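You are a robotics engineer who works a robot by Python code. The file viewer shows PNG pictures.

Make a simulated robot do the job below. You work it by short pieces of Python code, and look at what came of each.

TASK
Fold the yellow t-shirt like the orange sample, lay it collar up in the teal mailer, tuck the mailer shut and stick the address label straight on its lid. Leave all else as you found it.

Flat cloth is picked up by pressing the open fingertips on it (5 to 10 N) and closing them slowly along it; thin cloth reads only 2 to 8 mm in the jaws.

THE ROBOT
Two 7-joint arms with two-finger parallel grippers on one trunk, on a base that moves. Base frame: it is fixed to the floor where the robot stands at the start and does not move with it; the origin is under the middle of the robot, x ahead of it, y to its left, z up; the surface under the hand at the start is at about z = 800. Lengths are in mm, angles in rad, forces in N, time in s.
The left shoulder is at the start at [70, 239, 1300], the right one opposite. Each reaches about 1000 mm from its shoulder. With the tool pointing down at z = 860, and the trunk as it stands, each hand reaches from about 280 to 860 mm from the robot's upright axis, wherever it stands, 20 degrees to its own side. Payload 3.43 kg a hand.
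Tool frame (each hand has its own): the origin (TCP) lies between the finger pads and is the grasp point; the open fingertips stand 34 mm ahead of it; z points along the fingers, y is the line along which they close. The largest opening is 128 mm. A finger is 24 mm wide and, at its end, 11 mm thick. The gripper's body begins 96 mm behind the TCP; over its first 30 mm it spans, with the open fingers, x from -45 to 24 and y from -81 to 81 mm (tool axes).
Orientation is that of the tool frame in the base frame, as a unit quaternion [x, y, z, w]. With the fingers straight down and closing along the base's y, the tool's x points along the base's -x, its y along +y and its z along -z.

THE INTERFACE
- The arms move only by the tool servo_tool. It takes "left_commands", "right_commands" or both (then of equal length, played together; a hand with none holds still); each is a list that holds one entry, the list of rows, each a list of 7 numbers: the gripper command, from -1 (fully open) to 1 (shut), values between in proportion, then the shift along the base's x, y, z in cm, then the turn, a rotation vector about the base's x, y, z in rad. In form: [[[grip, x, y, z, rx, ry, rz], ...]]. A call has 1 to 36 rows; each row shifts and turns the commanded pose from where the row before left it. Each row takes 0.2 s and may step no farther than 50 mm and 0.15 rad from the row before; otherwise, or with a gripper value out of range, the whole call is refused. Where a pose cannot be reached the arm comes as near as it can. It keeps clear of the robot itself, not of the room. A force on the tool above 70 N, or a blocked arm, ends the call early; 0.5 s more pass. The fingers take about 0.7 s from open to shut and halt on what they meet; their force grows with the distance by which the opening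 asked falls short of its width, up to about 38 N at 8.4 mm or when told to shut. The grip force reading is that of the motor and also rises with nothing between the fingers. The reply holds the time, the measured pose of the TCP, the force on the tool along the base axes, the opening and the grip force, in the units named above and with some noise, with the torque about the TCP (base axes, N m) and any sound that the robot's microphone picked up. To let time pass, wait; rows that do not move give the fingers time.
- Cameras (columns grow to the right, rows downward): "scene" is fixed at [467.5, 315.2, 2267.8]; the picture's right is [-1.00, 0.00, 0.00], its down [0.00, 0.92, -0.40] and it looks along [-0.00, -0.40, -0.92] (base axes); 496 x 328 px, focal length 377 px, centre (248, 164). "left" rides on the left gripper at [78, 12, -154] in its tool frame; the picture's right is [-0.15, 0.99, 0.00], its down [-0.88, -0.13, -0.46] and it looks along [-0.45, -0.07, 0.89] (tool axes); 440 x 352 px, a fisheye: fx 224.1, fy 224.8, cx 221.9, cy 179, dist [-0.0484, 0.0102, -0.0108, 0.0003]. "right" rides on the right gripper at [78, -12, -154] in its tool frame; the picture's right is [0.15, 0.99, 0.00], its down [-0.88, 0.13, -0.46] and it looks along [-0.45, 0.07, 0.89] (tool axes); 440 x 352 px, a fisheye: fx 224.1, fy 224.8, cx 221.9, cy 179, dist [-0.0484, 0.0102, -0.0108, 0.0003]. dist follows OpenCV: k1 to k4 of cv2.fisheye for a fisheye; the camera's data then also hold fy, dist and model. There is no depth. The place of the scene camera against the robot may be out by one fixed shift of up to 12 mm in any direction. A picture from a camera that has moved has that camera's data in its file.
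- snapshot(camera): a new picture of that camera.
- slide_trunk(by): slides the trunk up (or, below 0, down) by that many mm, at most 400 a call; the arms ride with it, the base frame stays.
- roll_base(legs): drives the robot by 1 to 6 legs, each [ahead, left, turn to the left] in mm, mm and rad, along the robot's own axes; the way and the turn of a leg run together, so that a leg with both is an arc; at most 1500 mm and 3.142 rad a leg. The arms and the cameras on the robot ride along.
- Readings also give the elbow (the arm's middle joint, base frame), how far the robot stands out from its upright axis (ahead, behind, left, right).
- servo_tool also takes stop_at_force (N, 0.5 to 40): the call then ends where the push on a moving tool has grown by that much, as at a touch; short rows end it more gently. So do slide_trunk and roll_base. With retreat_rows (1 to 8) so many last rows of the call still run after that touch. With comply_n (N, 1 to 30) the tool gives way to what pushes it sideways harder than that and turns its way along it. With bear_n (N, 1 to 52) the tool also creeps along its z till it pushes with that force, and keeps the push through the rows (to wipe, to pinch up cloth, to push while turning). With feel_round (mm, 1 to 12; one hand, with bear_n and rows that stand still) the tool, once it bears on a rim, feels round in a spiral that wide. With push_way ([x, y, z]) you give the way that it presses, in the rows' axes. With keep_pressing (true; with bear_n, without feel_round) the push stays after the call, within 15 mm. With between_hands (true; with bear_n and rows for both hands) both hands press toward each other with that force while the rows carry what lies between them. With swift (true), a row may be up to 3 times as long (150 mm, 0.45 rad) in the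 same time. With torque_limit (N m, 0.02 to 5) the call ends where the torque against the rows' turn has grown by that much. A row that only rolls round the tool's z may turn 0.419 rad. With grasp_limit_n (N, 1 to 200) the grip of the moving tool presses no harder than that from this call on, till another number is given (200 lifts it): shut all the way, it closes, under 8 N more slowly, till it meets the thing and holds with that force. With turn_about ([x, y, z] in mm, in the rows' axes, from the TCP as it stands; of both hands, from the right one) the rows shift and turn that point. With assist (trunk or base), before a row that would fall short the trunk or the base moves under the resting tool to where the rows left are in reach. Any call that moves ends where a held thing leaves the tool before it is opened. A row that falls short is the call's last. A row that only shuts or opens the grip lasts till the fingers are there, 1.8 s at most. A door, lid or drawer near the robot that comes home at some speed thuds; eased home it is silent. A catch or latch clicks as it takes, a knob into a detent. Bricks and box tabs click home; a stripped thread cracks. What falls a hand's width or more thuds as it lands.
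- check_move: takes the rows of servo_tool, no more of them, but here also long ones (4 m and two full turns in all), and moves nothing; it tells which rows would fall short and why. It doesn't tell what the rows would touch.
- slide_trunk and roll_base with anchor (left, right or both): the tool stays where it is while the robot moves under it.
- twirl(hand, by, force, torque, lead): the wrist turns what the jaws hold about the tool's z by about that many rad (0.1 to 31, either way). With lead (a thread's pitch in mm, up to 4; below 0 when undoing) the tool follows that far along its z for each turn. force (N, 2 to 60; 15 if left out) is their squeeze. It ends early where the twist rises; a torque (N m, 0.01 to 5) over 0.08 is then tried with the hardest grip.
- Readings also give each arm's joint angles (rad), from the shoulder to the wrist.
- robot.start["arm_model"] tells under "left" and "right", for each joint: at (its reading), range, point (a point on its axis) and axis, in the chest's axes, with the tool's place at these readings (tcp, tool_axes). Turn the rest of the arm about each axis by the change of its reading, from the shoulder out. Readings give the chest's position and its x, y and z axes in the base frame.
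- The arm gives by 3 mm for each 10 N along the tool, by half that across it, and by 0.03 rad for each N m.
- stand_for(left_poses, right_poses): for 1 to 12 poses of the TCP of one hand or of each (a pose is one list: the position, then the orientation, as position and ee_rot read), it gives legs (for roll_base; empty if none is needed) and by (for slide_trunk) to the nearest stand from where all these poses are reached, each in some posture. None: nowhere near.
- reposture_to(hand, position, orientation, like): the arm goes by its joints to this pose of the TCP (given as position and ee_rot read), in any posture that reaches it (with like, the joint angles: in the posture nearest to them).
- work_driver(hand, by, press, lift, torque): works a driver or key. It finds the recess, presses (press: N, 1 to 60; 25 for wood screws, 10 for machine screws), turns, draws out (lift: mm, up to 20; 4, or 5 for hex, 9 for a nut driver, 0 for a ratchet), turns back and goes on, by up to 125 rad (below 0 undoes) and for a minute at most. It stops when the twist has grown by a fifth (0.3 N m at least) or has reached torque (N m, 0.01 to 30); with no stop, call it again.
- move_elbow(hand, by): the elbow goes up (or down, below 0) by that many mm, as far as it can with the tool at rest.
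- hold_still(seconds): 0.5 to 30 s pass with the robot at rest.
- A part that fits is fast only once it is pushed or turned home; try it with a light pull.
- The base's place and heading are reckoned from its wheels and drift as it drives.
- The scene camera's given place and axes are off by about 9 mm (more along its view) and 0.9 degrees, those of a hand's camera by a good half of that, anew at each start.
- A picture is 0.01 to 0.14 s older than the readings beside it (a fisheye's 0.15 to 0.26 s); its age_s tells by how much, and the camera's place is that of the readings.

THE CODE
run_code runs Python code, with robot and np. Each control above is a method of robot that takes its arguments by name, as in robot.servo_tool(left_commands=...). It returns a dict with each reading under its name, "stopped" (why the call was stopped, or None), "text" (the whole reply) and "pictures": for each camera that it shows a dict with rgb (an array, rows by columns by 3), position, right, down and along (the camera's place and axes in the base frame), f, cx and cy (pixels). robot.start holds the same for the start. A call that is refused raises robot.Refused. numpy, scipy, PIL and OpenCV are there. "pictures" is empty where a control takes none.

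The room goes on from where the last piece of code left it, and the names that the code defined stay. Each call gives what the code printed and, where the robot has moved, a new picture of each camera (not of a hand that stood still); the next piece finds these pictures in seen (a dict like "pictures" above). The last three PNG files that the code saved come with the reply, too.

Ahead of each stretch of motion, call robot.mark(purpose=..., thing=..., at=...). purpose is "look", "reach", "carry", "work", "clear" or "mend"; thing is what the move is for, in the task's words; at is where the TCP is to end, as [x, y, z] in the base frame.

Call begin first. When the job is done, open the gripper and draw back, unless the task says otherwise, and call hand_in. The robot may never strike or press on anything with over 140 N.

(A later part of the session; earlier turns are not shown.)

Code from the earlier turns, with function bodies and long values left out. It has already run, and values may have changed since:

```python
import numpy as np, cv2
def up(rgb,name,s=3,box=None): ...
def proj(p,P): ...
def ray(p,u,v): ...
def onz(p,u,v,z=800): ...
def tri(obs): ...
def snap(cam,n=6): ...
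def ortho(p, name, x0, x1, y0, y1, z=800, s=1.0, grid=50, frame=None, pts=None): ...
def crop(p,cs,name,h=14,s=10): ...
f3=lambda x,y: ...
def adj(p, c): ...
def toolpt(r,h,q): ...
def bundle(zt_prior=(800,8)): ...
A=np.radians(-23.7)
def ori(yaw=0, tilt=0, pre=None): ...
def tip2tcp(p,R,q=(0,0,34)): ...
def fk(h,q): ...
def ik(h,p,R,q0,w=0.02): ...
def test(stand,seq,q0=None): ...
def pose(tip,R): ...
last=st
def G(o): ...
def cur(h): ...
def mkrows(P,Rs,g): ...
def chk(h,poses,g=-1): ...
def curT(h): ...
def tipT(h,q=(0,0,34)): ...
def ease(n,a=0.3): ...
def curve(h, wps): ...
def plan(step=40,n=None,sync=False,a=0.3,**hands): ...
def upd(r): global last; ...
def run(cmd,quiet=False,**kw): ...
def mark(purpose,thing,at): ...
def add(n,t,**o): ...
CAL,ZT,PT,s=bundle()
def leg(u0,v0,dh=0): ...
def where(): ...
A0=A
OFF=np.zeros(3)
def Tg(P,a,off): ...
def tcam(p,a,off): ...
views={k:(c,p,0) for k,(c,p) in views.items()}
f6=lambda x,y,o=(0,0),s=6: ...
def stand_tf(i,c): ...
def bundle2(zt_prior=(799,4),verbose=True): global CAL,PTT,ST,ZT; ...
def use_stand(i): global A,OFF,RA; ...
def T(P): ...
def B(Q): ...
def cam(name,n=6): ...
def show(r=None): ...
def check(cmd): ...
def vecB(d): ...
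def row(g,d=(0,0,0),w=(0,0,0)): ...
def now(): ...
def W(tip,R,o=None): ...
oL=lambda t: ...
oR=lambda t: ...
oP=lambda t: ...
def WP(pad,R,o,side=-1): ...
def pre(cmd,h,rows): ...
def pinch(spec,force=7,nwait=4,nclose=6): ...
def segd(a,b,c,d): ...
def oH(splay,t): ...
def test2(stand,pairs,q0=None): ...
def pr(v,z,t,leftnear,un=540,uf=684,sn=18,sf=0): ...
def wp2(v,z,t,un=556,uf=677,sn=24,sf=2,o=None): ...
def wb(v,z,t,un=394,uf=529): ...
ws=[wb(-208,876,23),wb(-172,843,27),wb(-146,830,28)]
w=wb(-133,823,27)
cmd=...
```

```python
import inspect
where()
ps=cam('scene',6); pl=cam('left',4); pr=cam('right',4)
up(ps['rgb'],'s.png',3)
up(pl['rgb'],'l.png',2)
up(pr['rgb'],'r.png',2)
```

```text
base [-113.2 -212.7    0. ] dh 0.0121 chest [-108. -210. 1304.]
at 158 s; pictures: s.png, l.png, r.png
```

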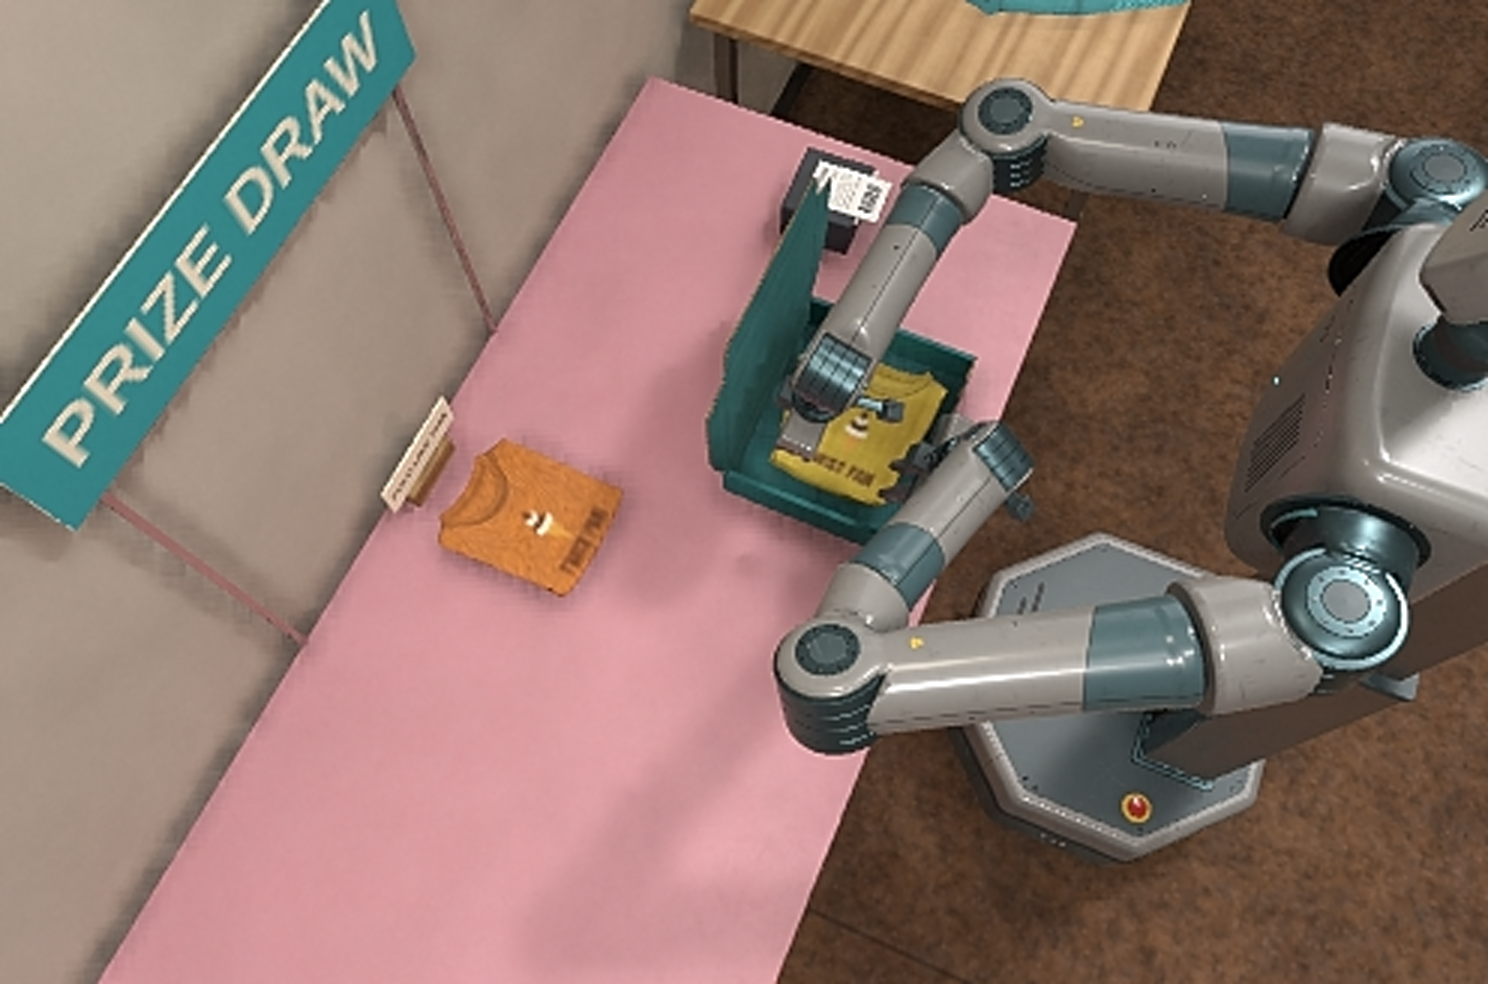

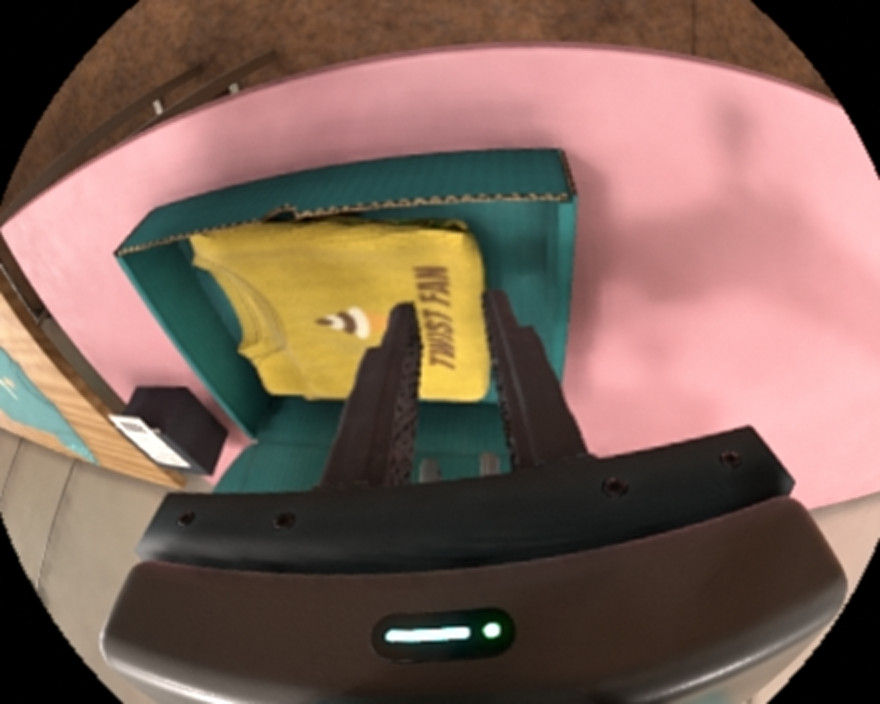

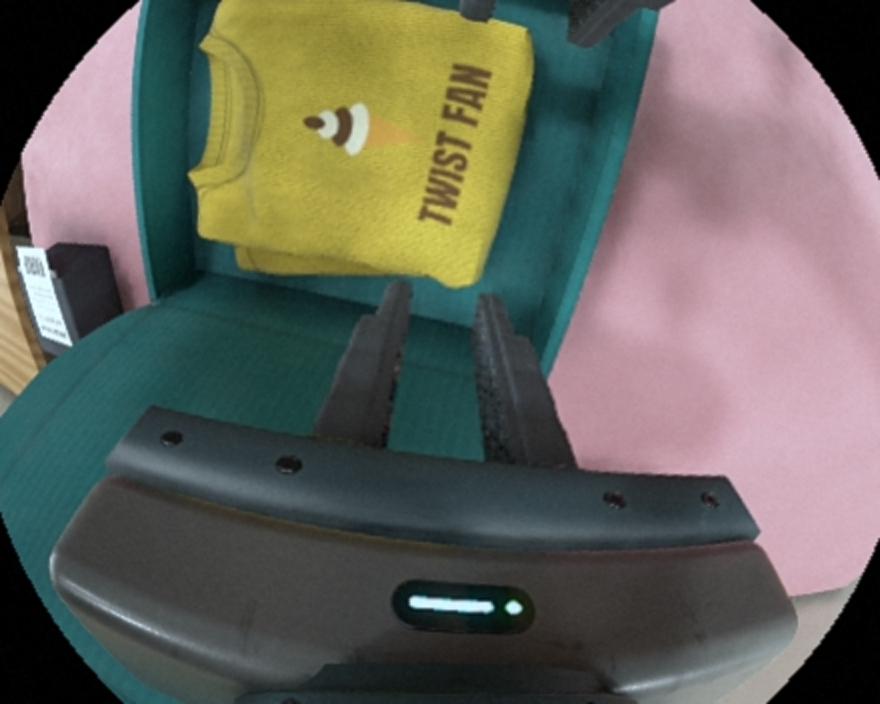

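```python
ortho(pr,'o1.png',300,640,-420,-30,z=810,s=2.5,grid=50)
ortho(pl,'o2.png',300,640,-420,-30,z=810,s=2.5,grid=50)
ortho(ps,'o3.png',650,990,-100,290,z=810,s=2.5,grid=50)
print(tipT('left'),tipT('right'))
print(last.keys() if hasattr(last,'keys') else type(last))
```

```text
[ 370.658 -124.779  902.068] [ 511.989 -135.651  907.064]
dict_keys(['stopped', 'text', 'time', 'left_position', 'left_ee_rot', 'left_force', 'left_wrist_torque', 'left_opening', 'left_finger_force', 'left_joint angles', 'left_elbow', 'right_position', 'right_ee_rot', 'right_force', 'right_wrist_torque', 'right_opening', 'right_finger_force', 'right_joint angles', 'right_elbow', 'trunk travel left (down, up)', 'robot x, y, heading', 'stands out', 'chest position', 'chest axes', 'pictures', 'arm_model', 'left hand out of reach, approached as far as the arm can', "left joints allow a turn about the tool's z of", "right joints allow a turn about the tool's z of", 'left_mean force', 'right_mean force', 'taken'])
at 158 s; pictures: o1.png, o2.png, o3.png
```

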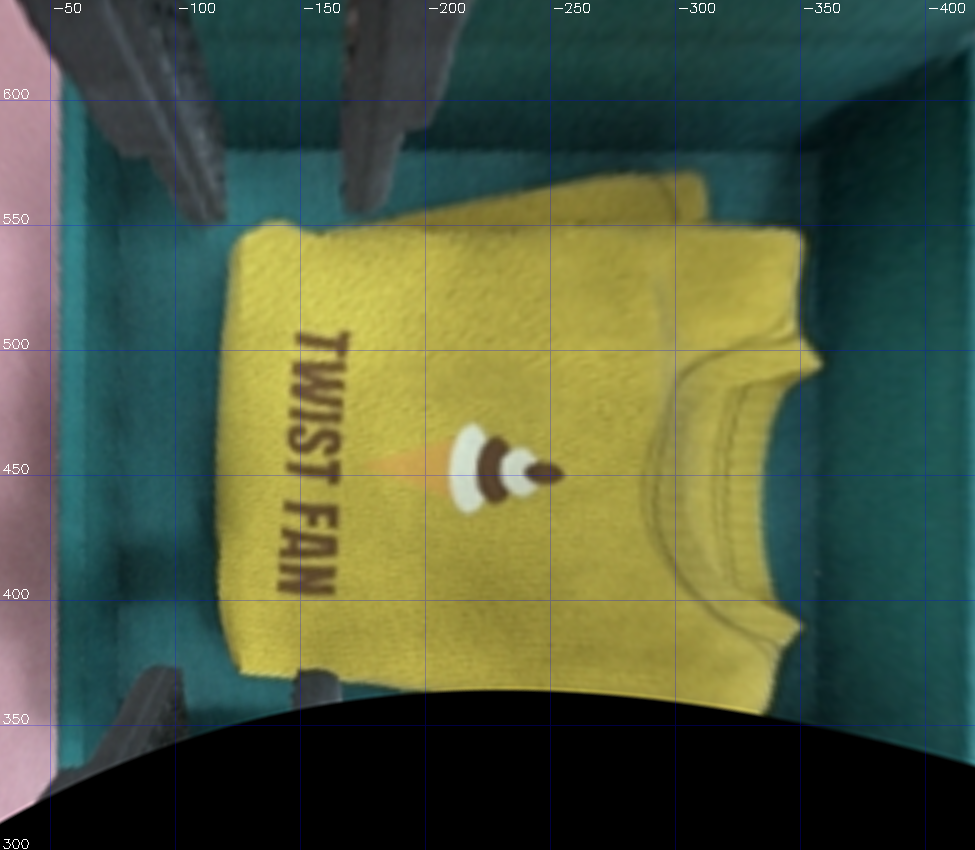

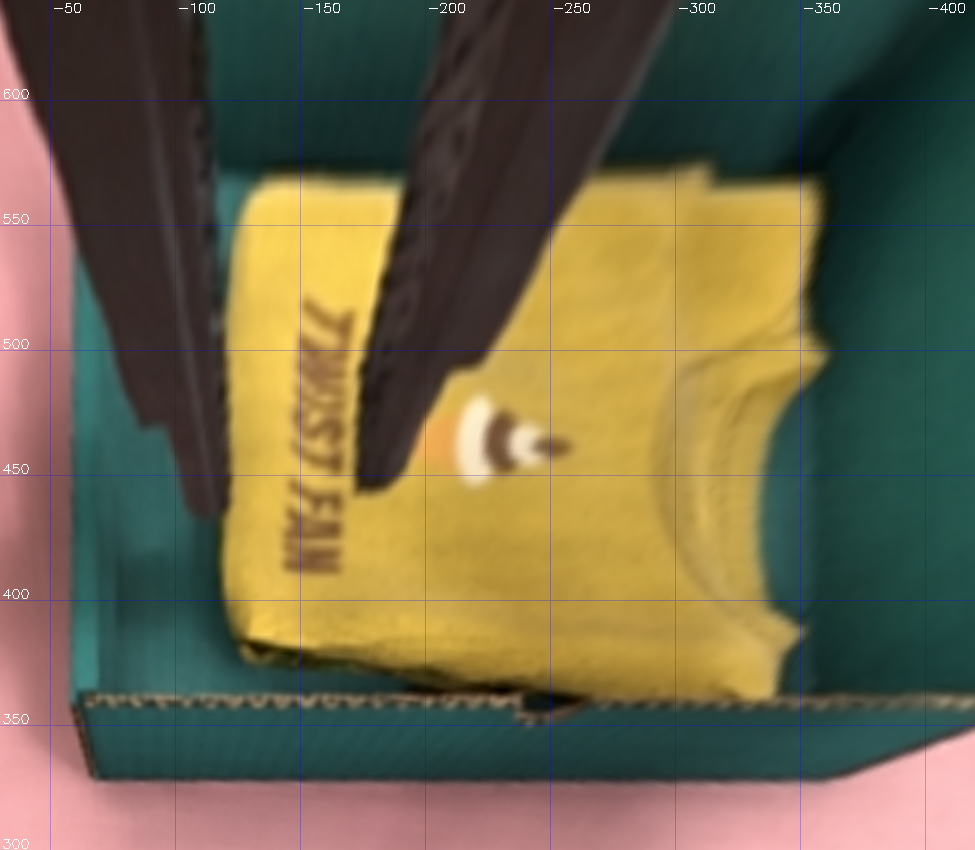

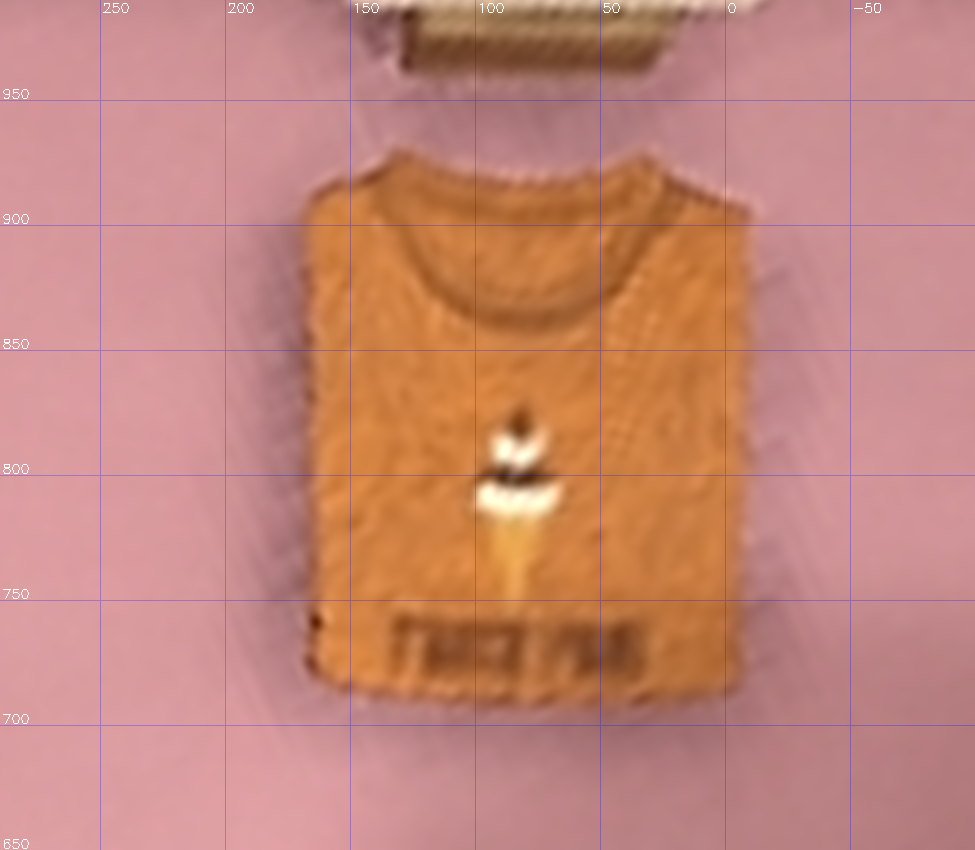

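```python
import cv2
from PIL import Image
def plane(p,name,O,ex,ey,x0,x1,y0,y1,s=2.0,grid=50,pts=None):
    # picture of the plane O + x*ex + y*ey ; x runs right, y runs up
    xs=np.arange(x0,x1,1/s); ys=np.arange(y1,y0,-1/s)
    X,Y=np.meshgrid(xs,ys)
    P=np.array(O,float)+X[...,None]*np.array(ex,float)+Y[...,None]*np.array(ey,float)
    uv=proj(p,P.reshape(-1,3)).reshape(X.shape+(2,)).astype(np.float32)
    im=cv2.remap(np.clip(np.asarray(p['rgb']),0,255).astype(np.uint8),uv[...,0],uv[...,1],cv2.INTER_CUBIC)
    ov=im.copy()
    for x in np.arange(np.ceil(x0/grid)*grid,x1,grid):
        c=int((x-x0)*s); cv2.line(ov,(c,0),(c,im.shape[0]),(255,255,0),1)
    for y in np.arange(np.ceil(y0/grid)*grid,y1,grid):
        r=int((y1-y)*s); cv2.line(ov,(0,r),(im.shape[1],r),(255,255,0),1)
    im=cv2.addWeighted(im,0.75,ov,0.25,0)
    for x in np.arange(np.ceil(x0/grid)*grid,x1,grid):
        cv2.putText(im,str(int(x)),(int((x-x0)*s)+2,12),0,0.4,(255,255,255),1)
    for y in np.arange(np.ceil(y0/grid)*grid,y1,grid):
        cv2.putText(im,str(int(y)),(2,int((y1-y)*s)-2),0,0.4,(255,255,255),1)
    if pts is not None:
        for x,y in pts: cv2.drawMarker(im,(int((x-x0)*s),int((y1-y)*s)),(255,0,0),0,8,1)
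    if name: Image.fromarray(im).save(name)
    return im
print({k:(type(v), list(v.keys()) if hasattr(v,'keys') else len(v)) for k,v in list(views.items())[:2]})
import numpy as np
ims=[]
for k in ('L5','R5','L0','R0','L1','R1','L2','R2'):
    v=views[k]
    p=v if hasattr(v,'keys') else v[0]
    ims.append(np.asarray(p['rgb']).astype(np.uint8))
Image.fromarray(np.vstack([np.hstack(ims[:4]),np.hstack(ims[4:])])).save('all.png')
plane(ps,'lid_s.png',(587.5,0,854),(0,-1,0),(0,0,1),0,440,-60,320,s=2.2)
```

```text
{'S0': (<class 'tuple'>, 3), 'L0': (<class 'tuple'>, 3)}
Traceback (most recent call last):
  File "code68", line 30, in <module>
    ims.append(np.asarray(p['rgb']).astype(np.uint8))
                          ~^^^^^^^
TypeError: string indices must be integers, not 'str'
at 158 s; pictures: none, as the robot has not moved
```

```python
v=views['L5']; print([type(x) for x in v], v[0], [ (list(x.keys()) if hasattr(x,'keys') else x) for x in v[1:]])
ims=[]
for k in ('L5','R5','L0','R0','L1','R1','L2','R2'):
    p=[x for x in views[k] if hasattr(x,'keys')][0]
    ims.append(np.asarray(p['rgb']).astype(np.uint8))
Image.fromarray(np.vstack([np.hstack(ims[:4]),np.hstack(ims[4:])])).save('all.png')
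plane(ps,'lid_s.png',(587.5,0,854),(0,-1,0),(0,0,1),0,440,-60,320,s=2.2)
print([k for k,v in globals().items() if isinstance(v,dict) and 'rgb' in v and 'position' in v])
```

```text
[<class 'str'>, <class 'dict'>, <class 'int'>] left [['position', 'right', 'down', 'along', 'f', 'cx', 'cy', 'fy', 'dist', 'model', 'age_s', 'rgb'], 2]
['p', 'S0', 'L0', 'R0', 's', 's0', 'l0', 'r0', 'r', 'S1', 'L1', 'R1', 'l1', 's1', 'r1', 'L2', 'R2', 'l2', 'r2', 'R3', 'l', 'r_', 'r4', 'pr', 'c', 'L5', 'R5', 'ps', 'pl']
at 158 s; pictures: all.png, lid_s.png
```

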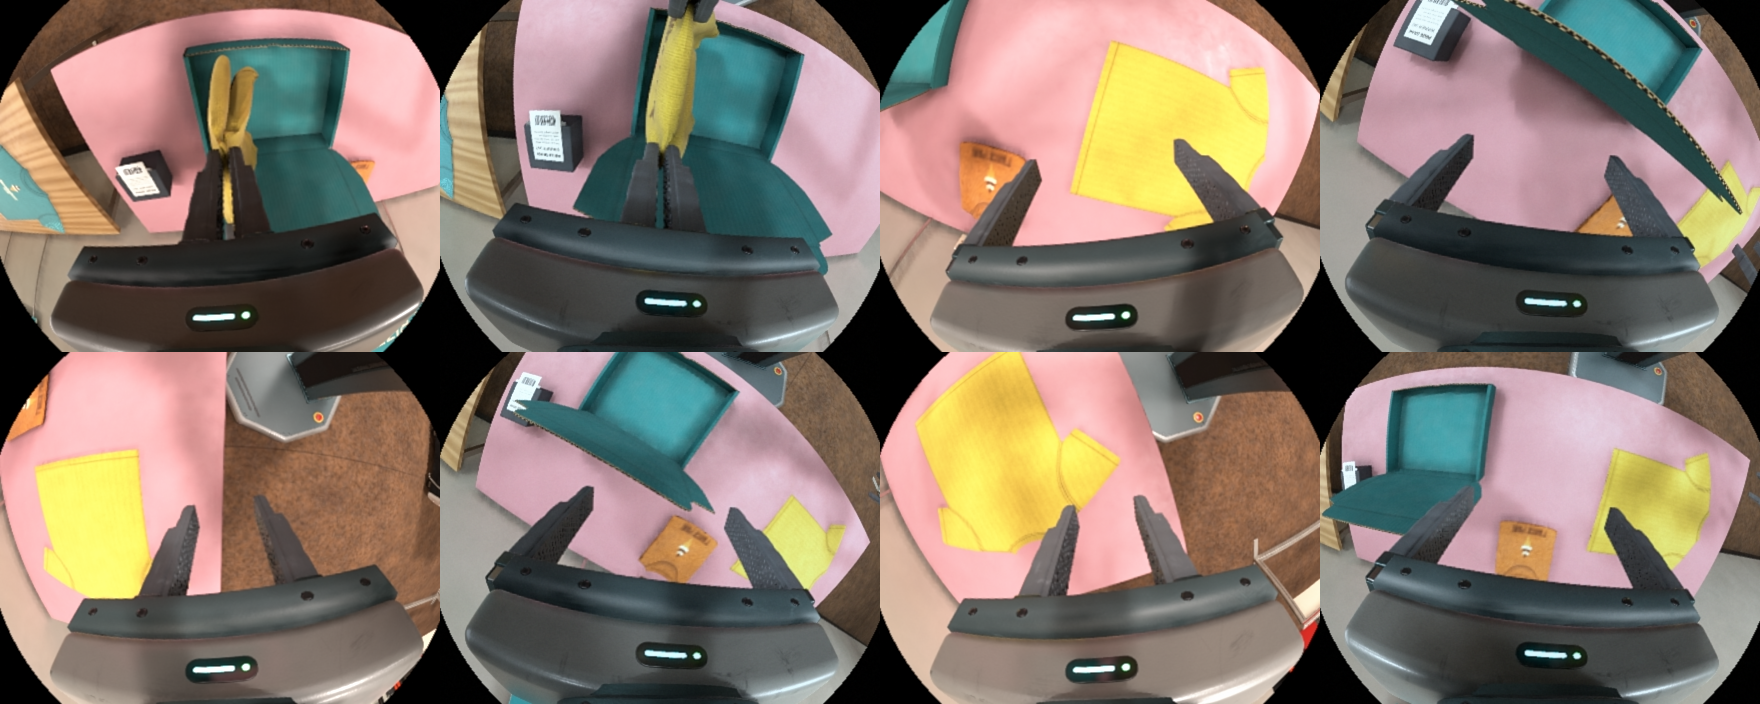

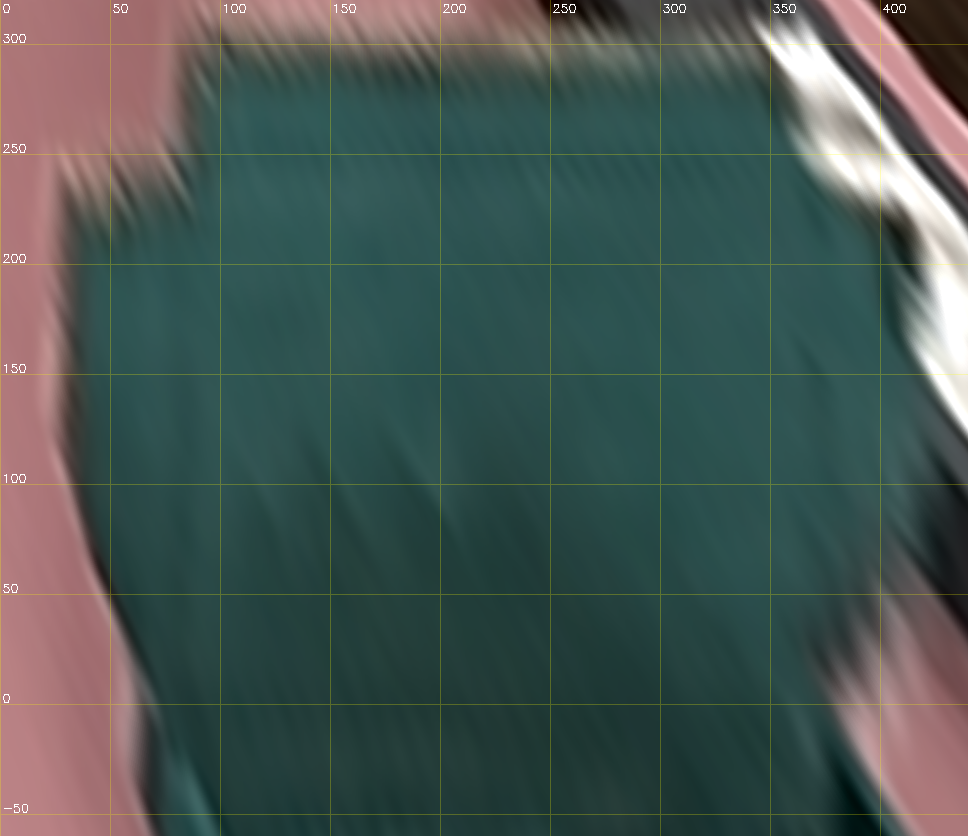

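```python
def vw(k):
    name,raw,st=views[k]
    use_stand(st)
    p=tcam(adj(raw,CAL[name]))
    use_stand(2)
    return p
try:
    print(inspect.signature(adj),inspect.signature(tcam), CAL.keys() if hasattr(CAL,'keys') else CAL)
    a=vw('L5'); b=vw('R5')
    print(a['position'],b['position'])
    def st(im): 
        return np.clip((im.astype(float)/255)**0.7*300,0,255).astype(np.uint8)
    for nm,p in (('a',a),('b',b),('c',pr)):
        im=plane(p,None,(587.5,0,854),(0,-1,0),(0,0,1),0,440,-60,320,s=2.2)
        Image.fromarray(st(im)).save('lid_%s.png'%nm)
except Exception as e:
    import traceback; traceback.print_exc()
print(A,OFF)
```

```text
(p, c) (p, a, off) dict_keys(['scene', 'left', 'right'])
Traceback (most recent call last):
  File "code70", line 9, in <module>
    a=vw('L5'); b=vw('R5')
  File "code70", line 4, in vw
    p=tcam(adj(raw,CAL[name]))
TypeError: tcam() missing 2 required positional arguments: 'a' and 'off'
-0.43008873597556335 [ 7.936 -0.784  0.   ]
at 158 s; pictures: none, as the robot has not moved
```

```python
use_stand(2); print(A,OFF,A0)
def vw(k):
    name,raw,s_=views[k]
    assert s_==2
    return tcam(adj(raw,CAL[name]),A,OFF)
chk=tcam(adj(pr['raw'],CAL['right']),A,OFF); print(chk['position'],pr['position'])
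a=vw('L5'); b=vw('R5')
print(a['position'],b['position'])
def stc(im): 
    return np.clip((im.astype(float)/255)**0.7*300,0,255).astype(np.uint8)
for nm,p in (('a',a),('b',b),('c',pr)):
    im=plane(p,None,(587.5,0,854),(0,-1,0),(0,0,1),0,440,-60,320,s=2.2)
    Image.fromarray(stc(im)).save('lid_%s.png'%nm)
```

```text
-0.43008873597556335 [ 7.936 -0.784  0.   ] -0.41364303272265607
[ 405.513 -122.643 1081.529] [ 405.513 -122.643 1081.529]
[ 229.784 -313.783 1229.107] [ 413.238 -332.182 1262.585]
at 158 s; pictures: lid_a.png, lid_b.png, lid_c.png
```

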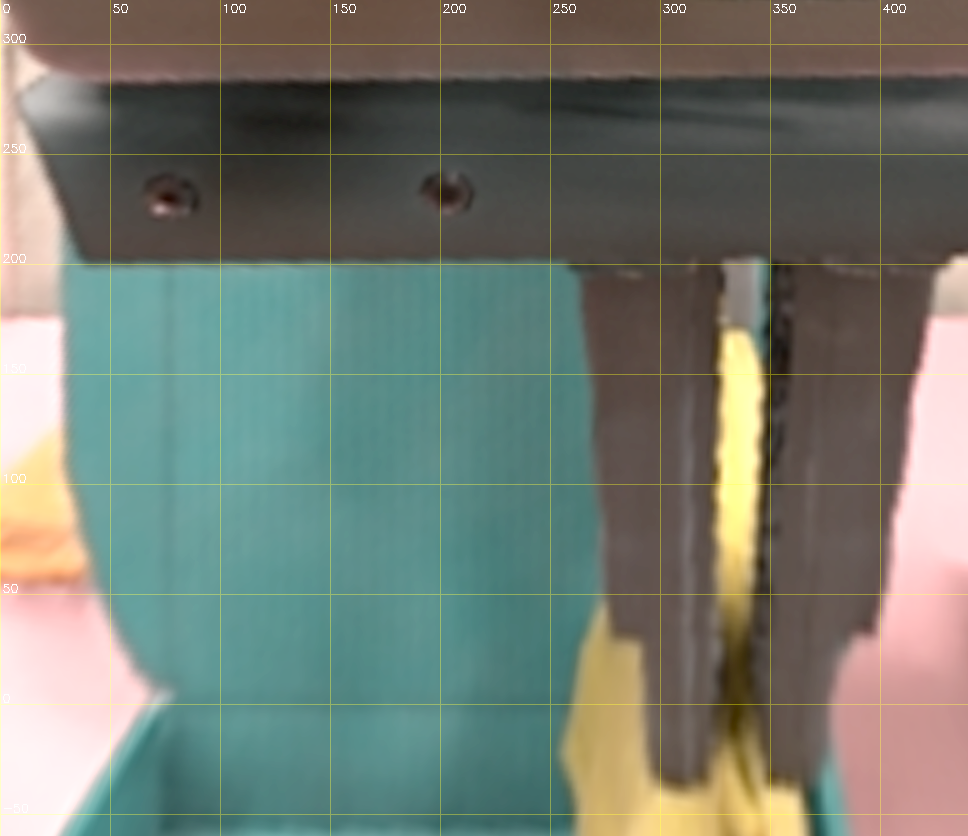

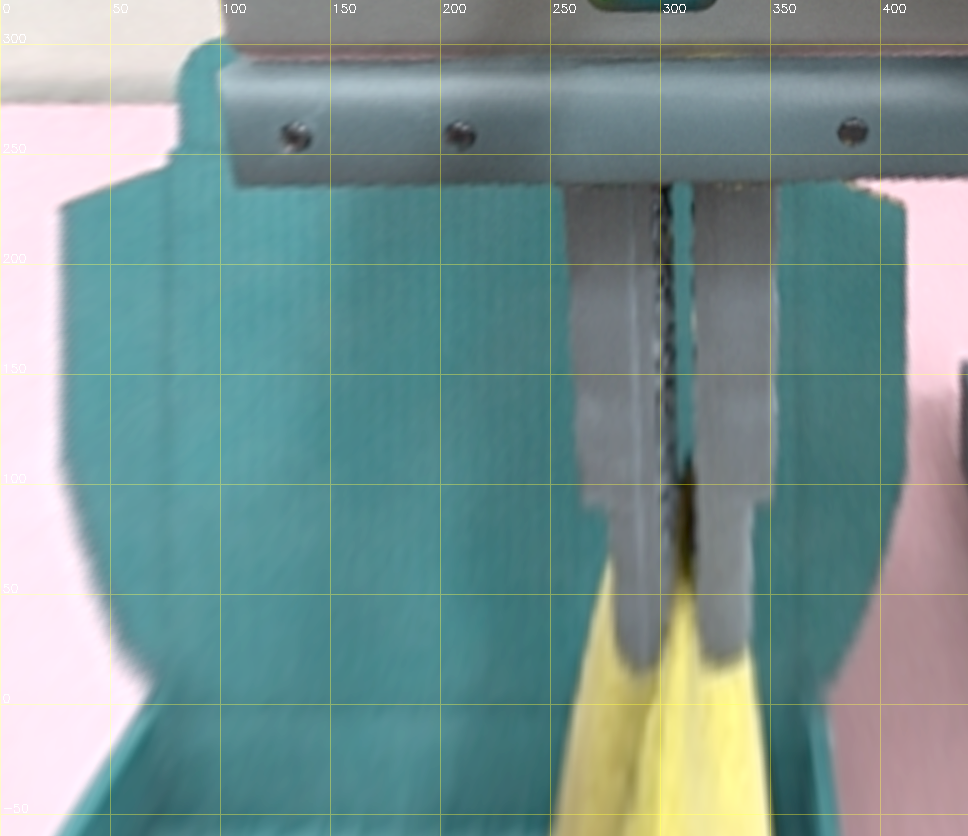

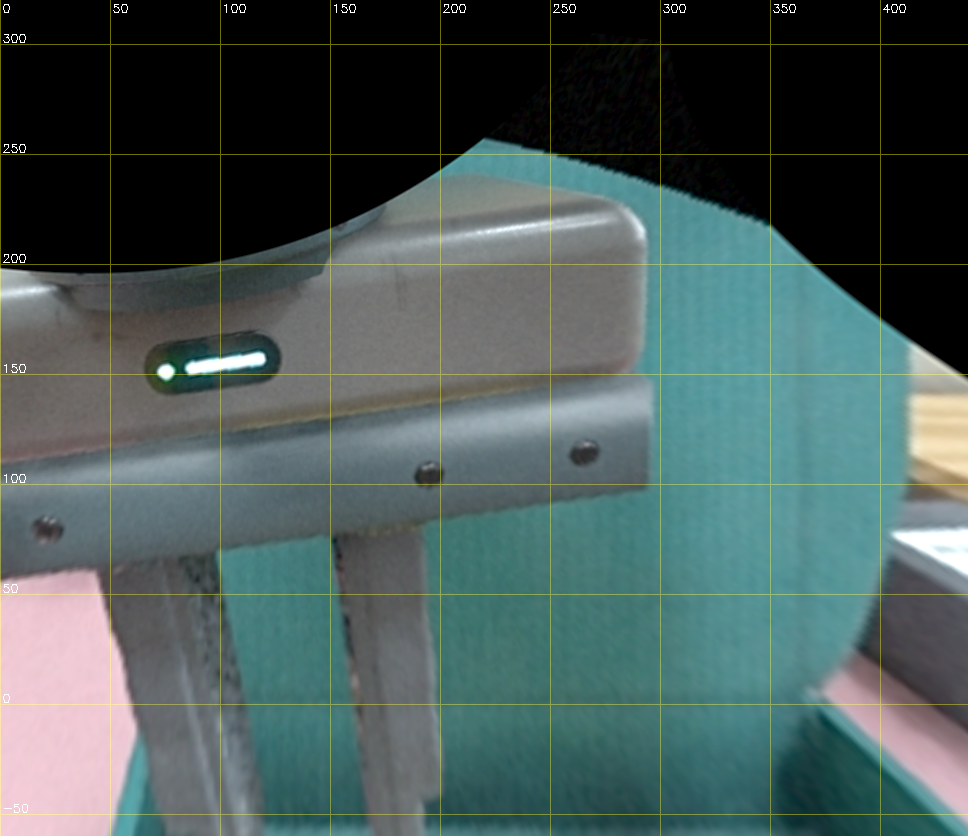

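```python
from scipy.spatial.transform import Rotation as Rot
LID=dict(u=587.5,z=854.0,vl=-76.0,vr=-363.0)
def er(th): t=np.radians(th); return np.array([-np.cos(t),0,np.sin(t)])
def ed(th): t=np.radians(th); return np.array([-np.sin(t),0,-np.cos(t)])
def wingpose(h,th,ph,al=30,r=165,d=30,back=0,cs=1,off=0):
    s=1 if h=='left' else -1
    p=np.radians(ph); a=np.radians(al)
    w=np.cos(p)*s*np.array([0,1.,0])+np.sin(p)*ed(th)
    nout=np.sin(p)*s*np.array([0,1.,0])-np.cos(p)*ed(th)
    z=-np.cos(a)*er(th)-np.sin(a)*w
    x=cs*(-np.cos(a)*w+np.sin(a)*er(th))
    R=Rot.from_matrix(np.c_[x,np.cross(z,x),z])
    tip=np.array([LID['u'],LID['vl'] if s>0 else LID['vr'],LID['z']])+r*er(th)+d*w-back*z+off*nout
    return tip,R
import dis
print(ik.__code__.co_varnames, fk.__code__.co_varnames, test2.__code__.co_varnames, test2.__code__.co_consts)
print(fk('left',last['left_joint angles']))
print(curT('left')[0], last['chest position'], last['chest axes'])
```

```text
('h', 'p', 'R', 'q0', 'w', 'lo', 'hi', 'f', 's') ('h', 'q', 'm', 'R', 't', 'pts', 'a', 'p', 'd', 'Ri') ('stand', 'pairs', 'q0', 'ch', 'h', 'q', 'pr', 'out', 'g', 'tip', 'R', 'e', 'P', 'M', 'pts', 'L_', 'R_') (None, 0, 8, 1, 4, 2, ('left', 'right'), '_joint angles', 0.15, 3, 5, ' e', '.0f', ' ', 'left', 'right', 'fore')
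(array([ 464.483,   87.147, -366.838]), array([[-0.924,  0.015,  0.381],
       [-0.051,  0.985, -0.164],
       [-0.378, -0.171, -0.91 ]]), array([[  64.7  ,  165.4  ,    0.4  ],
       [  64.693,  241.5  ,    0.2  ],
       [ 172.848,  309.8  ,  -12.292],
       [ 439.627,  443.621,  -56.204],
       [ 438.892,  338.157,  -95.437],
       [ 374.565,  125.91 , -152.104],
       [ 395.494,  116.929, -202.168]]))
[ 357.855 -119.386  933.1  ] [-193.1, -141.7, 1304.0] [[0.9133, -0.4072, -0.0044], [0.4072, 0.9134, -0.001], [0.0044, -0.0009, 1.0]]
at 158 s; pictures: none, as the robot has not moved
```

```python
from scipy.optimize import least_squares
LIM={h:np.array(robot.start['arm_model'][h]['range']) for h in ('left','right')}
def ik2(h,tip,R,q0,chest,w=0.02,qref=None):
    p=tip2tcp(tip,R)-np.array(chest,float); M=R.as_matrix()
    lo,hi=LIM[h][:,0]+0.03,LIM[h][:,1]-0.03
    q0=np.clip(q0,lo+1e-4,hi-1e-4)
    def f(q):
        t,Rm,_=fk(h,q)
        return np.r_[(t-p)/100,Rot.from_matrix(Rm@M.T).as_rotvec()*2,w*(q-q0)]
    s=least_squares(f,q0,bounds=(lo,hi))
    return s.x,np.linalg.norm(s.fun[:3])*100,np.degrees(np.linalg.norm(s.fun[3:6])/2)
def trace(h,poses,q,chest,n=5,prn=True,start=None):
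    from scipy.spatial.transform import Slerp
    prev=start; worst=0
    for nm,(tip,R) in poses:
        if prev is not None:
            sl=Slerp([0,1],Rot.concatenate([prev[1],R]))
            for t in np.linspace(0,1,n+1)[1:]:
                q,e,a=ik2(h,prev[0]+(tip-prev[0])*t,sl(t),q,chest); worst=max(worst,e+a*3)
        else:
            q,e,a=ik2(h,tip,R,q,chest)
        prev=(np.array(tip,float),R)
        if prn:
            pts=fk(h,q)[2]+chest
            print('  %-10s e %.0f a %.1f q'%(nm,e,a),np.round(q,2),'elbow',np.round(pts[3]),'wrist',np.round(pts[5]))
    return q,worst
CH=np.array([-108,-210,1304.])
for cs in (1,-1):
  for h in ('left','right'):
    print(h,'cs',cs)
    q=np.array(last[h+'_joint angles'])
    poses=[]
    if h=='right':
        poses+=[('mend',(np.array([444,-324,808.]),ori(-92))),('up',(np.array([465,-340,950.]),ori(-90)))]
        if cs==-1: poses+=[('turn',(np.array([480,-420,1050.]),ori(0)))]
    poses+=[('pre',wingpose(h,90,0,back=70,cs=cs)),('grip',wingpose(h,90,0,cs=cs)),('f50',wingpose(h,80,50,cs=cs)),('f95',wingpose(h,65,95,cs=cs)),('45',wingpose(h,45,95,cs=cs)),('23',wingpose(h,23,92,cs=cs))]
    trace(h,poses,q,CH,start=(tipT(h),curT(h)[1]))
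```

```text
left cs 1
  pre        e 0 a 0.0 q [ 1.57  0.74 -1.54  1.36 -1.14  1.3  -1.  ] elbow [ 296.  295. 1304.] wrist [ 587.  124. 1313.]
  grip       e 0 a 0.0 q [ 1.49  0.69 -1.57  1.37 -1.2   1.19 -0.98] elbow [ 308.  278. 1275.] wrist [ 588.   89. 1253.]
  f50        e 0 a 0.0 q [ 1.37  0.87 -1.55  2.1  -2.22  1.03  0.65] elbow [ 253.  337. 1246.] wrist [ 394.   30. 1225.]
  f95        e 0 a 0.0 q [ 1.56  0.49 -2.12  2.33 -2.83  1.66  2.16] elbow [ 347.  209. 1283.] wrist [ 270.  -91. 1146.]
  45         e 13 a 9.3 q [ 1.58  0.08 -2.54  2.28 -2.83  1.98  2.74] elbow [ 385.   47. 1282.] wrist [ 206. -126. 1053.]
  23         e 46 a 30.5 q [ 1.42  0.03 -2.54  2.07 -2.83  1.98  2.73] elbow [ 377.   27. 1213.] wrist [ 214. -155.  979.]
right cs 1
  mend       e 0 a 0.0 q [ 1.14  0.51 -1.59  1.72  1.17 -1.41  2.86] elbow [ 312. -628. 1144.] wrist [ 444. -324. 1078.]
  up         e 0 a 0.0 q [ 1.34  0.56 -1.48  1.82  1.38 -1.58  2.82] elbow [ 327. -649. 1222.] wrist [ 465. -340. 1220.]
  pre        e 0 a 0.0 q [ 1.36  0.73 -1.17  1.35  1.8  -1.5   2.16] elbow [ 291. -712. 1248.] wrist [ 587. -563. 1313.]
  grip       e 0 a 0.0 q [ 1.28  0.69 -1.2   1.36  1.74 -1.4   2.18] elbow [ 296. -696. 1217.] wrist [ 587. -528. 1253.]
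  f50        e 0 a 0.0 q [ 0.54  0.31 -0.2   2.1   0.64 -1.84  2.97] elbow [ 196. -572.  971.] wrist [ 394. -469. 1225.]
  f95        e 3 a 1.7 q [ 0.11 -0.37 -0.05  2.36 -0.31 -1.48  2.97] elbow [  34. -291.  912.] wrist [ 270. -355. 1146.]
  45         e 0 a 0.0 q [-0.29 -0.36 -0.07  2.3  -0.15 -0.69  2.97] elbow [-127. -295.  912.] wrist [ 189. -349. 1020.]
  23         e 0 a 0.0 q [-0.41 -0.18 -0.08  1.92  0.    0.17  2.97] elbow [-179. -369.  905.] wrist [ 156. -357.  858.]
left cs -1
  pre        e 39 a 30.1 q [ 2.14  0.66 -2.54  1.93 -1.92  0.27 -2.97] elbow [ 264.  280. 1472.] wrist [ 448.   79. 1271.]
  grip       e 32 a 25.7 q [ 2.03  0.58 -2.54  1.86 -1.94  0.21 -2.97] elbow [ 299.  251. 1443.] wrist [ 463.   57. 1221.]
  f50        e 0 a 0.0 q [ 1.84  0.77 -2.18  2.1  -2.3   0.71 -2.15] elbow [ 277.  310. 1375.] wrist [ 394.   30. 1225.]
  f95        e 0 a 0.0 q [ 1.56  0.49 -2.12  2.33 -2.83  1.66 -0.98] elbow [ 347.  209. 1283.] wrist [ 270.  -90. 1146.]
  45         e 13 a 9.3 q [ 1.58  0.08 -2.54  2.28 -2.83  1.98 -0.4 ] elbow [ 385.   47. 1282.] wrist [ 206. -126. 1053.]
  23         e 46 a 30.5 q [ 1.42  0.03 -2.54  2.07 -2.83  1.98 -0.41] elbow [ 377.   27. 1213.] wrist [ 214. -155.  979.]
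right cs -1
  mend       e 0 a 0.0 q [ 1.14  0.51 -1.59  1.72  1.17 -1.41  2.86] elbow [ 312. -628. 1144.] wrist [ 444. -324. 1078.]
  up         e 0 a 0.0 q [ 1.34  0.56 -1.48  1.82  1.38 -1.58  2.82] elbow [ 327. -649. 1222.] wrist [ 465. -340. 1220.]
  turn       e 0 a 0.0 q [ 1.51  0.72 -1.45  1.83  1.55 -1.66  1.1 ] elbow [ 300. -705. 1289.] wrist [ 480. -420. 1320.]
  pre        e 0 a 0.0 q [ 1.37  0.74 -1.19  1.35  1.81 -1.48 -0.98] elbow [ 290. -713. 1252.] wrist [ 587. -563. 1313.]
  grip       e 0 a 0.0 q [ 1.29  0.69 -1.22  1.36  1.76 -1.38 -0.97] elbow [ 296. -697. 1221.] wrist [ 587. -528. 1253.]
  f50        e 0 a 0.0 q [ 1.08  0.88 -1.17  2.1   0.94 -1.18  0.45] elbow [ 225. -758. 1178.] wrist [ 394. -469. 1225.]
  f95        e 0 a 0.0 q [ 0.75  0.61 -1.15  2.35  0.03 -1.76  1.31] elbow [ 219. -667. 1045.] wrist [ 270. -349. 1146.]
  45         e 0 a 0.0 q [ 0.53  0.65 -1.39  2.3  -0.66 -1.58  1.49] elbow [ 144. -683.  999.] wrist [ 189. -349. 1020.]
  23         e 0 a 0.0 q [ 0.4   0.63 -1.55  1.92 -1.29 -1.5   1.86] elbow [ 102. -672.  969.] wrist [ 156. -357.  858.]
at 158 s; pictures: none, as the robot has not moved
```

```python
def Lp(th,ph,**k): return wingpose('left',th,ph,**{**dict(al=0,r=195,d=29,cs=1),**k})
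def Rp(th,ph,**k): return wingpose('right',th,ph,**{**dict(al=22,r=165,d=35,cs=-1),**k})
for dch in ([0,0,0],[0,0,-150],[-70,0,0],[-70,0,-100]):
    print(dch)
    for h,F in (('left',Lp),('right',Rp)):
        q=np.array(last[h+'_joint angles'])
        poses=[('pre',F(90,0,back=70)),('grip',F(90,0)),('f50',F(90,60)),('f130',F(80,130)),('45',F(45,95)),('35',F(35,92)),('25',F(25,92))]
        if h=='right': poses=[('mend',(np.array([444,-324,808.]),ori(88)))]+poses
        print(h); trace(h,poses,q,CH+dch,start=(tipT(h),curT(h)[1]))
```

```text
[0, 0, 0]
left
  pre        e 0 a 0.0 q [ 1.72  0.46 -1.61  1.35 -1.44  1.63 -0.68] elbow [ 350.  193. 1364.] wrist [ 587.  -47. 1389.]
  grip       e 0 a 0.0 q [ 1.63  0.47 -1.65  1.37 -1.51  1.54 -0.67] elbow [ 353.  196. 1327.] wrist [ 588.  -47. 1319.]
  f50        e 0 a 0.0 q [ 1.65  0.48 -1.67  1.48 -1.49  1.52  0.46] elbow [ 350.  201. 1334.] wrist [ 562.  -62. 1319.]
  f130       e 0 a 0.0 q [ 1.65  0.51 -1.68  1.76 -1.68  1.44  1.96] elbow [ 345.  212. 1333.] wrist [ 485.  -95. 1308.]
  45         e 0 a 0.0 q [ 1.51  0.54 -2.05  2.44 -2.71  1.65  2.14] elbow [ 337.  227. 1267.] wrist [ 238.  -79. 1162.]
  35         e 3 a 2.3 q [ 1.67  0.18 -2.54  2.45 -2.83  1.76  2.66] elbow [ 382.   89. 1319.] wrist [ 193.  -88. 1102.]
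  25         e 13 a 8.5 q [ 1.5   0.09 -2.54  2.36 -2.83  1.98  2.7 ] elbow [ 382.   53. 1249.] wrist [ 167. -115. 1049.]
right
  mend       e 0 a 0.0 q [ 1.4   0.46 -1.97  1.73  1.33 -1.14 -0.19] elbow [ 346. -611. 1227.] wrist [ 444. -324. 1078.]
  pre        e 0 a 0.0 q [ 1.64  0.72 -1.62  1.37  1.93 -1.35 -0.95] elbow [ 300. -704. 1328.] wrist [ 587. -525. 1334.]
  grip       e 0 a 0.0 q [ 1.55  0.68 -1.64  1.38  1.88 -1.25 -0.93] elbow [ 310. -691. 1297.] wrist [ 587. -499. 1269.]
  f50        e 0 a 0.0 q [ 1.62  0.75 -1.74  1.86  1.33 -1.12  0.66] elbow [ 292. -715. 1317.] wrist [ 470. -431. 1269.]
  f130       e 0 a 0.0 q [ 1.51  0.46 -1.67  1.94  1.   -1.69  2.21] elbow [ 355. -607. 1281.] wrist [ 413. -276. 1245.]
  45         e 0 a 0.0 q [ 1.36  0.47 -2.32  2.36 -0.14 -1.9   2.27] elbow [ 337. -619. 1204.] wrist [ 198. -351. 1052.]
  35         e 0 a 0.0 q [ 1.18  0.47 -2.34  2.25 -0.48 -1.98  2.17] elbow [ 311. -623. 1137.] wrist [ 169. -358.  981.]
  25         e 0 a 0.0 q [ 0.99  0.49 -2.28  2.07 -0.77 -1.98  2.11] elbow [ 271. -628. 1074.] wrist [ 154. -358.  906.]
[0, 0, -150]
left
  pre        e 0 a 0.0 q [ 1.95  0.39 -1.63  1.16 -1.28  1.79 -0.78] elbow [ 337.  164. 1305.] wrist [ 587.  -47. 1389.]
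  grip       e 0 a 0.0 q [ 1.87  0.43 -1.65  1.27 -1.32  1.69 -0.73] elbow [ 342.  181. 1270.] wrist [ 588.  -47. 1319.]
  f50        e 0 a 0.0 q [ 1.93  0.44 -1.74  1.38 -1.25  1.63  0.39] elbow [ 334.  186. 1290.] wrist [ 562.  -62. 1319.]
  f130       e 0 a 0.0 q [ 2.04  0.47 -1.85  1.68 -1.32  1.41  1.85] elbow [ 314.  197. 1326.] wrist [ 485.  -95. 1308.]
  45         e 10 a 2.7 q [ 2.    0.52 -2.    2.48 -2.19  1.48  2.15] elbow [ 314.  218. 1303.] wrist [ 254.  -88. 1170.]
  35         e 35 a 8.6 q [ 1.67  0.44 -1.86  2.48 -2.41  1.87  2.11] elbow [ 357.  184. 1187.] wrist [ 235. -121. 1108.]
  25         e 40 a 9.0 q [ 1.82 -0.04 -2.51  2.48 -2.57  1.98  2.87] elbow [ 377.   -6. 1236.] wrist [ 180. -133.  993.]
right
  mend       e 0 a 0.0 q [ 1.51  0.54 -1.71  1.88  1.48 -1.42 -0.19] elbow [ 339. -641. 1131.] wrist [ 444. -324. 1078.]
  pre        e 0 a 0.0 q [ 1.75  0.66 -1.4   1.25  1.94 -1.65 -0.89] elbow [ 308. -683. 1227.] wrist [ 587. -525. 1334.]
  grip       e 0 a 0.0 q [ 1.66  0.66 -1.42  1.34  1.89 -1.54 -0.85] elbow [ 314. -683. 1195.] wrist [ 587. -499. 1269.]
  f50        e 0 a 0.0 q [ 1.75  0.74 -1.52  1.82  1.54 -1.38  0.58] elbow [ 289. -712. 1219.] wrist [ 470. -431. 1269.]
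  f130       e 0 a 0.0 q [ 1.78  0.46 -1.59  1.93  1.28 -1.77  2.14] elbow [ 347. -607. 1238.] wrist [ 413. -276. 1245.]
  45         e 31 a 5.5 q [ 1.69  0.39 -2.17  2.48  0.33 -1.97  2.31] elbow [ 362. -587. 1189.] wrist [ 226. -316. 1040.]
  35         e 21 a 4.5 q [ 1.04  0.61 -1.8   2.48 -0.52 -1.98  1.62] elbow [ 272. -666.  962.] wrist [ 182. -340.  953.]
  25         e 0 a 0.0 q [ 0.96  0.65 -1.92  2.46 -0.79 -1.92  1.65] elbow [ 246. -682.  941.] wrist [ 154. -358.  906.]
[-70, 0, 0]
left
  pre        e 0 a 0.0 q [ 1.71  0.31 -1.62  0.96 -1.46  1.65 -0.92] elbow [ 301.  131. 1360.] wrist [ 587.  -47. 1389.]
  grip       e 0 a 0.0 q [ 1.62  0.32 -1.64  0.99 -1.5   1.55 -0.9 ] elbow [ 303.  136. 1323.] wrist [ 588.  -47. 1319.]
  f50        e 0 a 0.0 q [ 1.63  0.36 -1.66  1.13 -1.49  1.54  0.25] elbow [ 299.  150. 1328.] wrist [ 562.  -62. 1319.]
  f130       e 0 a 0.0 q [ 1.64  0.43 -1.68  1.48 -1.65  1.41  1.76] elbow [ 289.  180. 1330.] wrist [ 485.  -95. 1308.]
  45         e 0 a 0.0 q [ 1.52  0.58 -1.99  2.26 -2.66  1.47  2.  ] elbow [ 261.  240. 1275.] wrist [ 238.  -79. 1162.]
  35         e 2 a 2.0 q [ 1.74  0.23 -2.54  2.29 -2.83  1.51  2.57] elbow [ 306.  112. 1352.] wrist [ 193.  -86. 1102.]
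  25         e 12 a 8.5 q [ 1.58  0.13 -2.54  2.22 -2.83  1.77  2.64] elbow [ 314.   69. 1284.] wrist [ 164. -117. 1046.]
right
  mend       e 0 a 0.0 q [ 1.36  0.41 -1.87  1.47  1.41 -1.18 -0.41] elbow [ 282. -589. 1212.] wrist [ 444. -324. 1078.]
  pre        e 0 a 0.0 q [ 1.59  0.54 -1.53  0.99  1.9  -1.46 -1.13] elbow [ 270. -641. 1315.] wrist [ 587. -525. 1334.]
  grip       e 0 a 0.0 q [ 1.5   0.51 -1.54  1.    1.87 -1.36 -1.12] elbow [ 275. -629. 1282.] wrist [ 587. -499. 1269.]
  f50        e 0 a 0.0 q [ 1.57  0.66 -1.67  1.6   1.4  -1.12  0.46] elbow [ 246. -683. 1303.] wrist [ 470. -431. 1269.]
  f130       e 0 a 0.0 q [ 1.5   0.41 -1.64  1.71  0.98 -1.61  2.03] elbow [ 291. -589. 1277.] wrist [ 413. -276. 1245.]
  45         e 0 a 0.0 q [ 1.34  0.55 -2.15  2.2  -0.12 -1.67  2.14] elbow [ 253. -648. 1204.] wrist [ 198. -351. 1052.]
  35         e 0 a 0.0 q [ 1.24  0.51 -2.27  2.12 -0.4  -1.77  2.18] elbow [ 246. -634. 1161.] wrist [ 169. -358.  981.]
  25         e 0 a 0.0 q [ 1.12  0.45 -2.33  1.95 -0.6  -1.87  2.25] elbow [ 235. -611. 1115.] wrist [ 154. -358.  906.]
[-70, 0, -100]
left
  pre        e 0 a 0.0 q [ 1.84  0.25 -1.61  0.82 -1.4   1.77 -0.99] elbow [ 295.  106. 1317.] wrist [ 587.  -47. 1389.]
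  grip       e 0 a 0.0 q [ 1.75  0.3  -1.63  0.93 -1.43  1.67 -0.94] elbow [ 299.  125. 1280.] wrist [ 588.  -47. 1319.]
  f50        e 0 a 0.0 q [ 1.78  0.33 -1.67  1.08 -1.38  1.64  0.22] elbow [ 293.  141. 1289.] wrist [ 562.  -62. 1319.]
  f130       e 0 a 0.0 q [ 1.84  0.41 -1.73  1.44 -1.47  1.46  1.72] elbow [ 279.  174. 1307.] wrist [ 485.  -95. 1308.]
  45         e 0 a 0.0 q [ 1.78  0.58 -1.96  2.33 -2.41  1.45  1.99] elbow [ 256.  242. 1270.] wrist [ 238.  -79. 1162.]
  35         e 0 a 0.0 q [ 1.66  0.54 -2.08  2.43 -2.75  1.64  2.1 ] elbow [ 269.  226. 1224.] wrist [ 190.  -77. 1097.]
  25         e 5 a 3.2 q [ 1.8   0.17 -2.54  2.42 -2.83  1.76  2.65] elbow [ 307.   86. 1277.] wrist [ 157.  -92. 1032.]
right
  mend       e 0 a 0.0 q [ 1.46  0.46 -1.75  1.59  1.46 -1.35 -0.38] elbow [ 281. -610. 1156.] wrist [ 444. -324. 1078.]
  pre        e 0 a 0.0 q [ 1.7   0.51 -1.44  0.91  1.89 -1.63 -1.11] elbow [ 273. -626. 1260.] wrist [ 587. -525. 1334.]
  grip       e 0 a 0.0 q [ 1.61  0.5  -1.45  0.99  1.87 -1.52 -1.07] elbow [ 277. -626. 1226.] wrist [ 587. -499. 1269.]
  f50        e 0 a 0.0 q [ 1.67  0.65 -1.57  1.59  1.5  -1.29  0.43] elbow [ 244. -682. 1244.] wrist [ 470. -431. 1269.]
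  f130       e 0 a 0.0 q [ 1.67  0.42 -1.61  1.71  1.15 -1.67  1.99] elbow [ 290. -591. 1247.] wrist [ 413. -276. 1245.]
  45         e 0 a 0.0 q [ 1.53  0.58 -2.08  2.37  0.08 -1.72  2.09] elbow [ 260. -659. 1177.] wrist [ 198. -351. 1052.]
  35         e 0 a 0.0 q [ 1.43  0.54 -2.23  2.33 -0.25 -1.84  2.11] elbow [ 261. -646. 1133.] wrist [ 169. -358.  981.]
  25         e 0 a 0.0 q [ 1.31  0.48 -2.33  2.21 -0.51 -1.95  2.16] elbow [ 259. -625. 1086.] wrist [ 154. -358.  906.]
at 158 s; pictures: none, as the robot has not moved
```

```python
cmd=plan(step=40,right=[W((498,-230,905),ori(20,5),60),W((455,-312,888),ori(70),128),W((444,-324,862),ori(87.5),128),W((444,-324,816),ori(87.5),128)])
if check(cmd):
    mark('mend','yellow t-shirt',(444,-324,845))
    run(cmd)
    pr=cam('right',4); pl=cam('left',4)
    ortho(pr,'o1.png',300,640,-420,-30,z=808,s=2.5,grid=50)
    up(pl['rgb'],'l.png',2)
```

```text
19 rows: every row is in reach
t 162.6 stopped: None
  left tcp [ 357.9 -120.7  933.3] tip [ 370.6 -126.   902.2] z [ 0.37 -0.16 -0.91] y [ 0.    0.99 -0.17] open 28.9 gf 0.1 F [-0.2 -0.4 -0.7] q [ 1.45  0.56 -1.98  2.35 -2.42  1.3  -1.14]
  right tcp [ 444.2 -324.9  850.3] tip [ 444.1 -325.   816.3] z [-0. -0. -1.] y [-1.    0.04  0.  ] open 128.1 gf 0.1 F [-1.  -0.2 -0.1] q [ 1.36  0.5  -1.88  1.76  1.3  -1.22 -0.18]
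at 163 s; pictures: scene, right, o1.png, l.png
```

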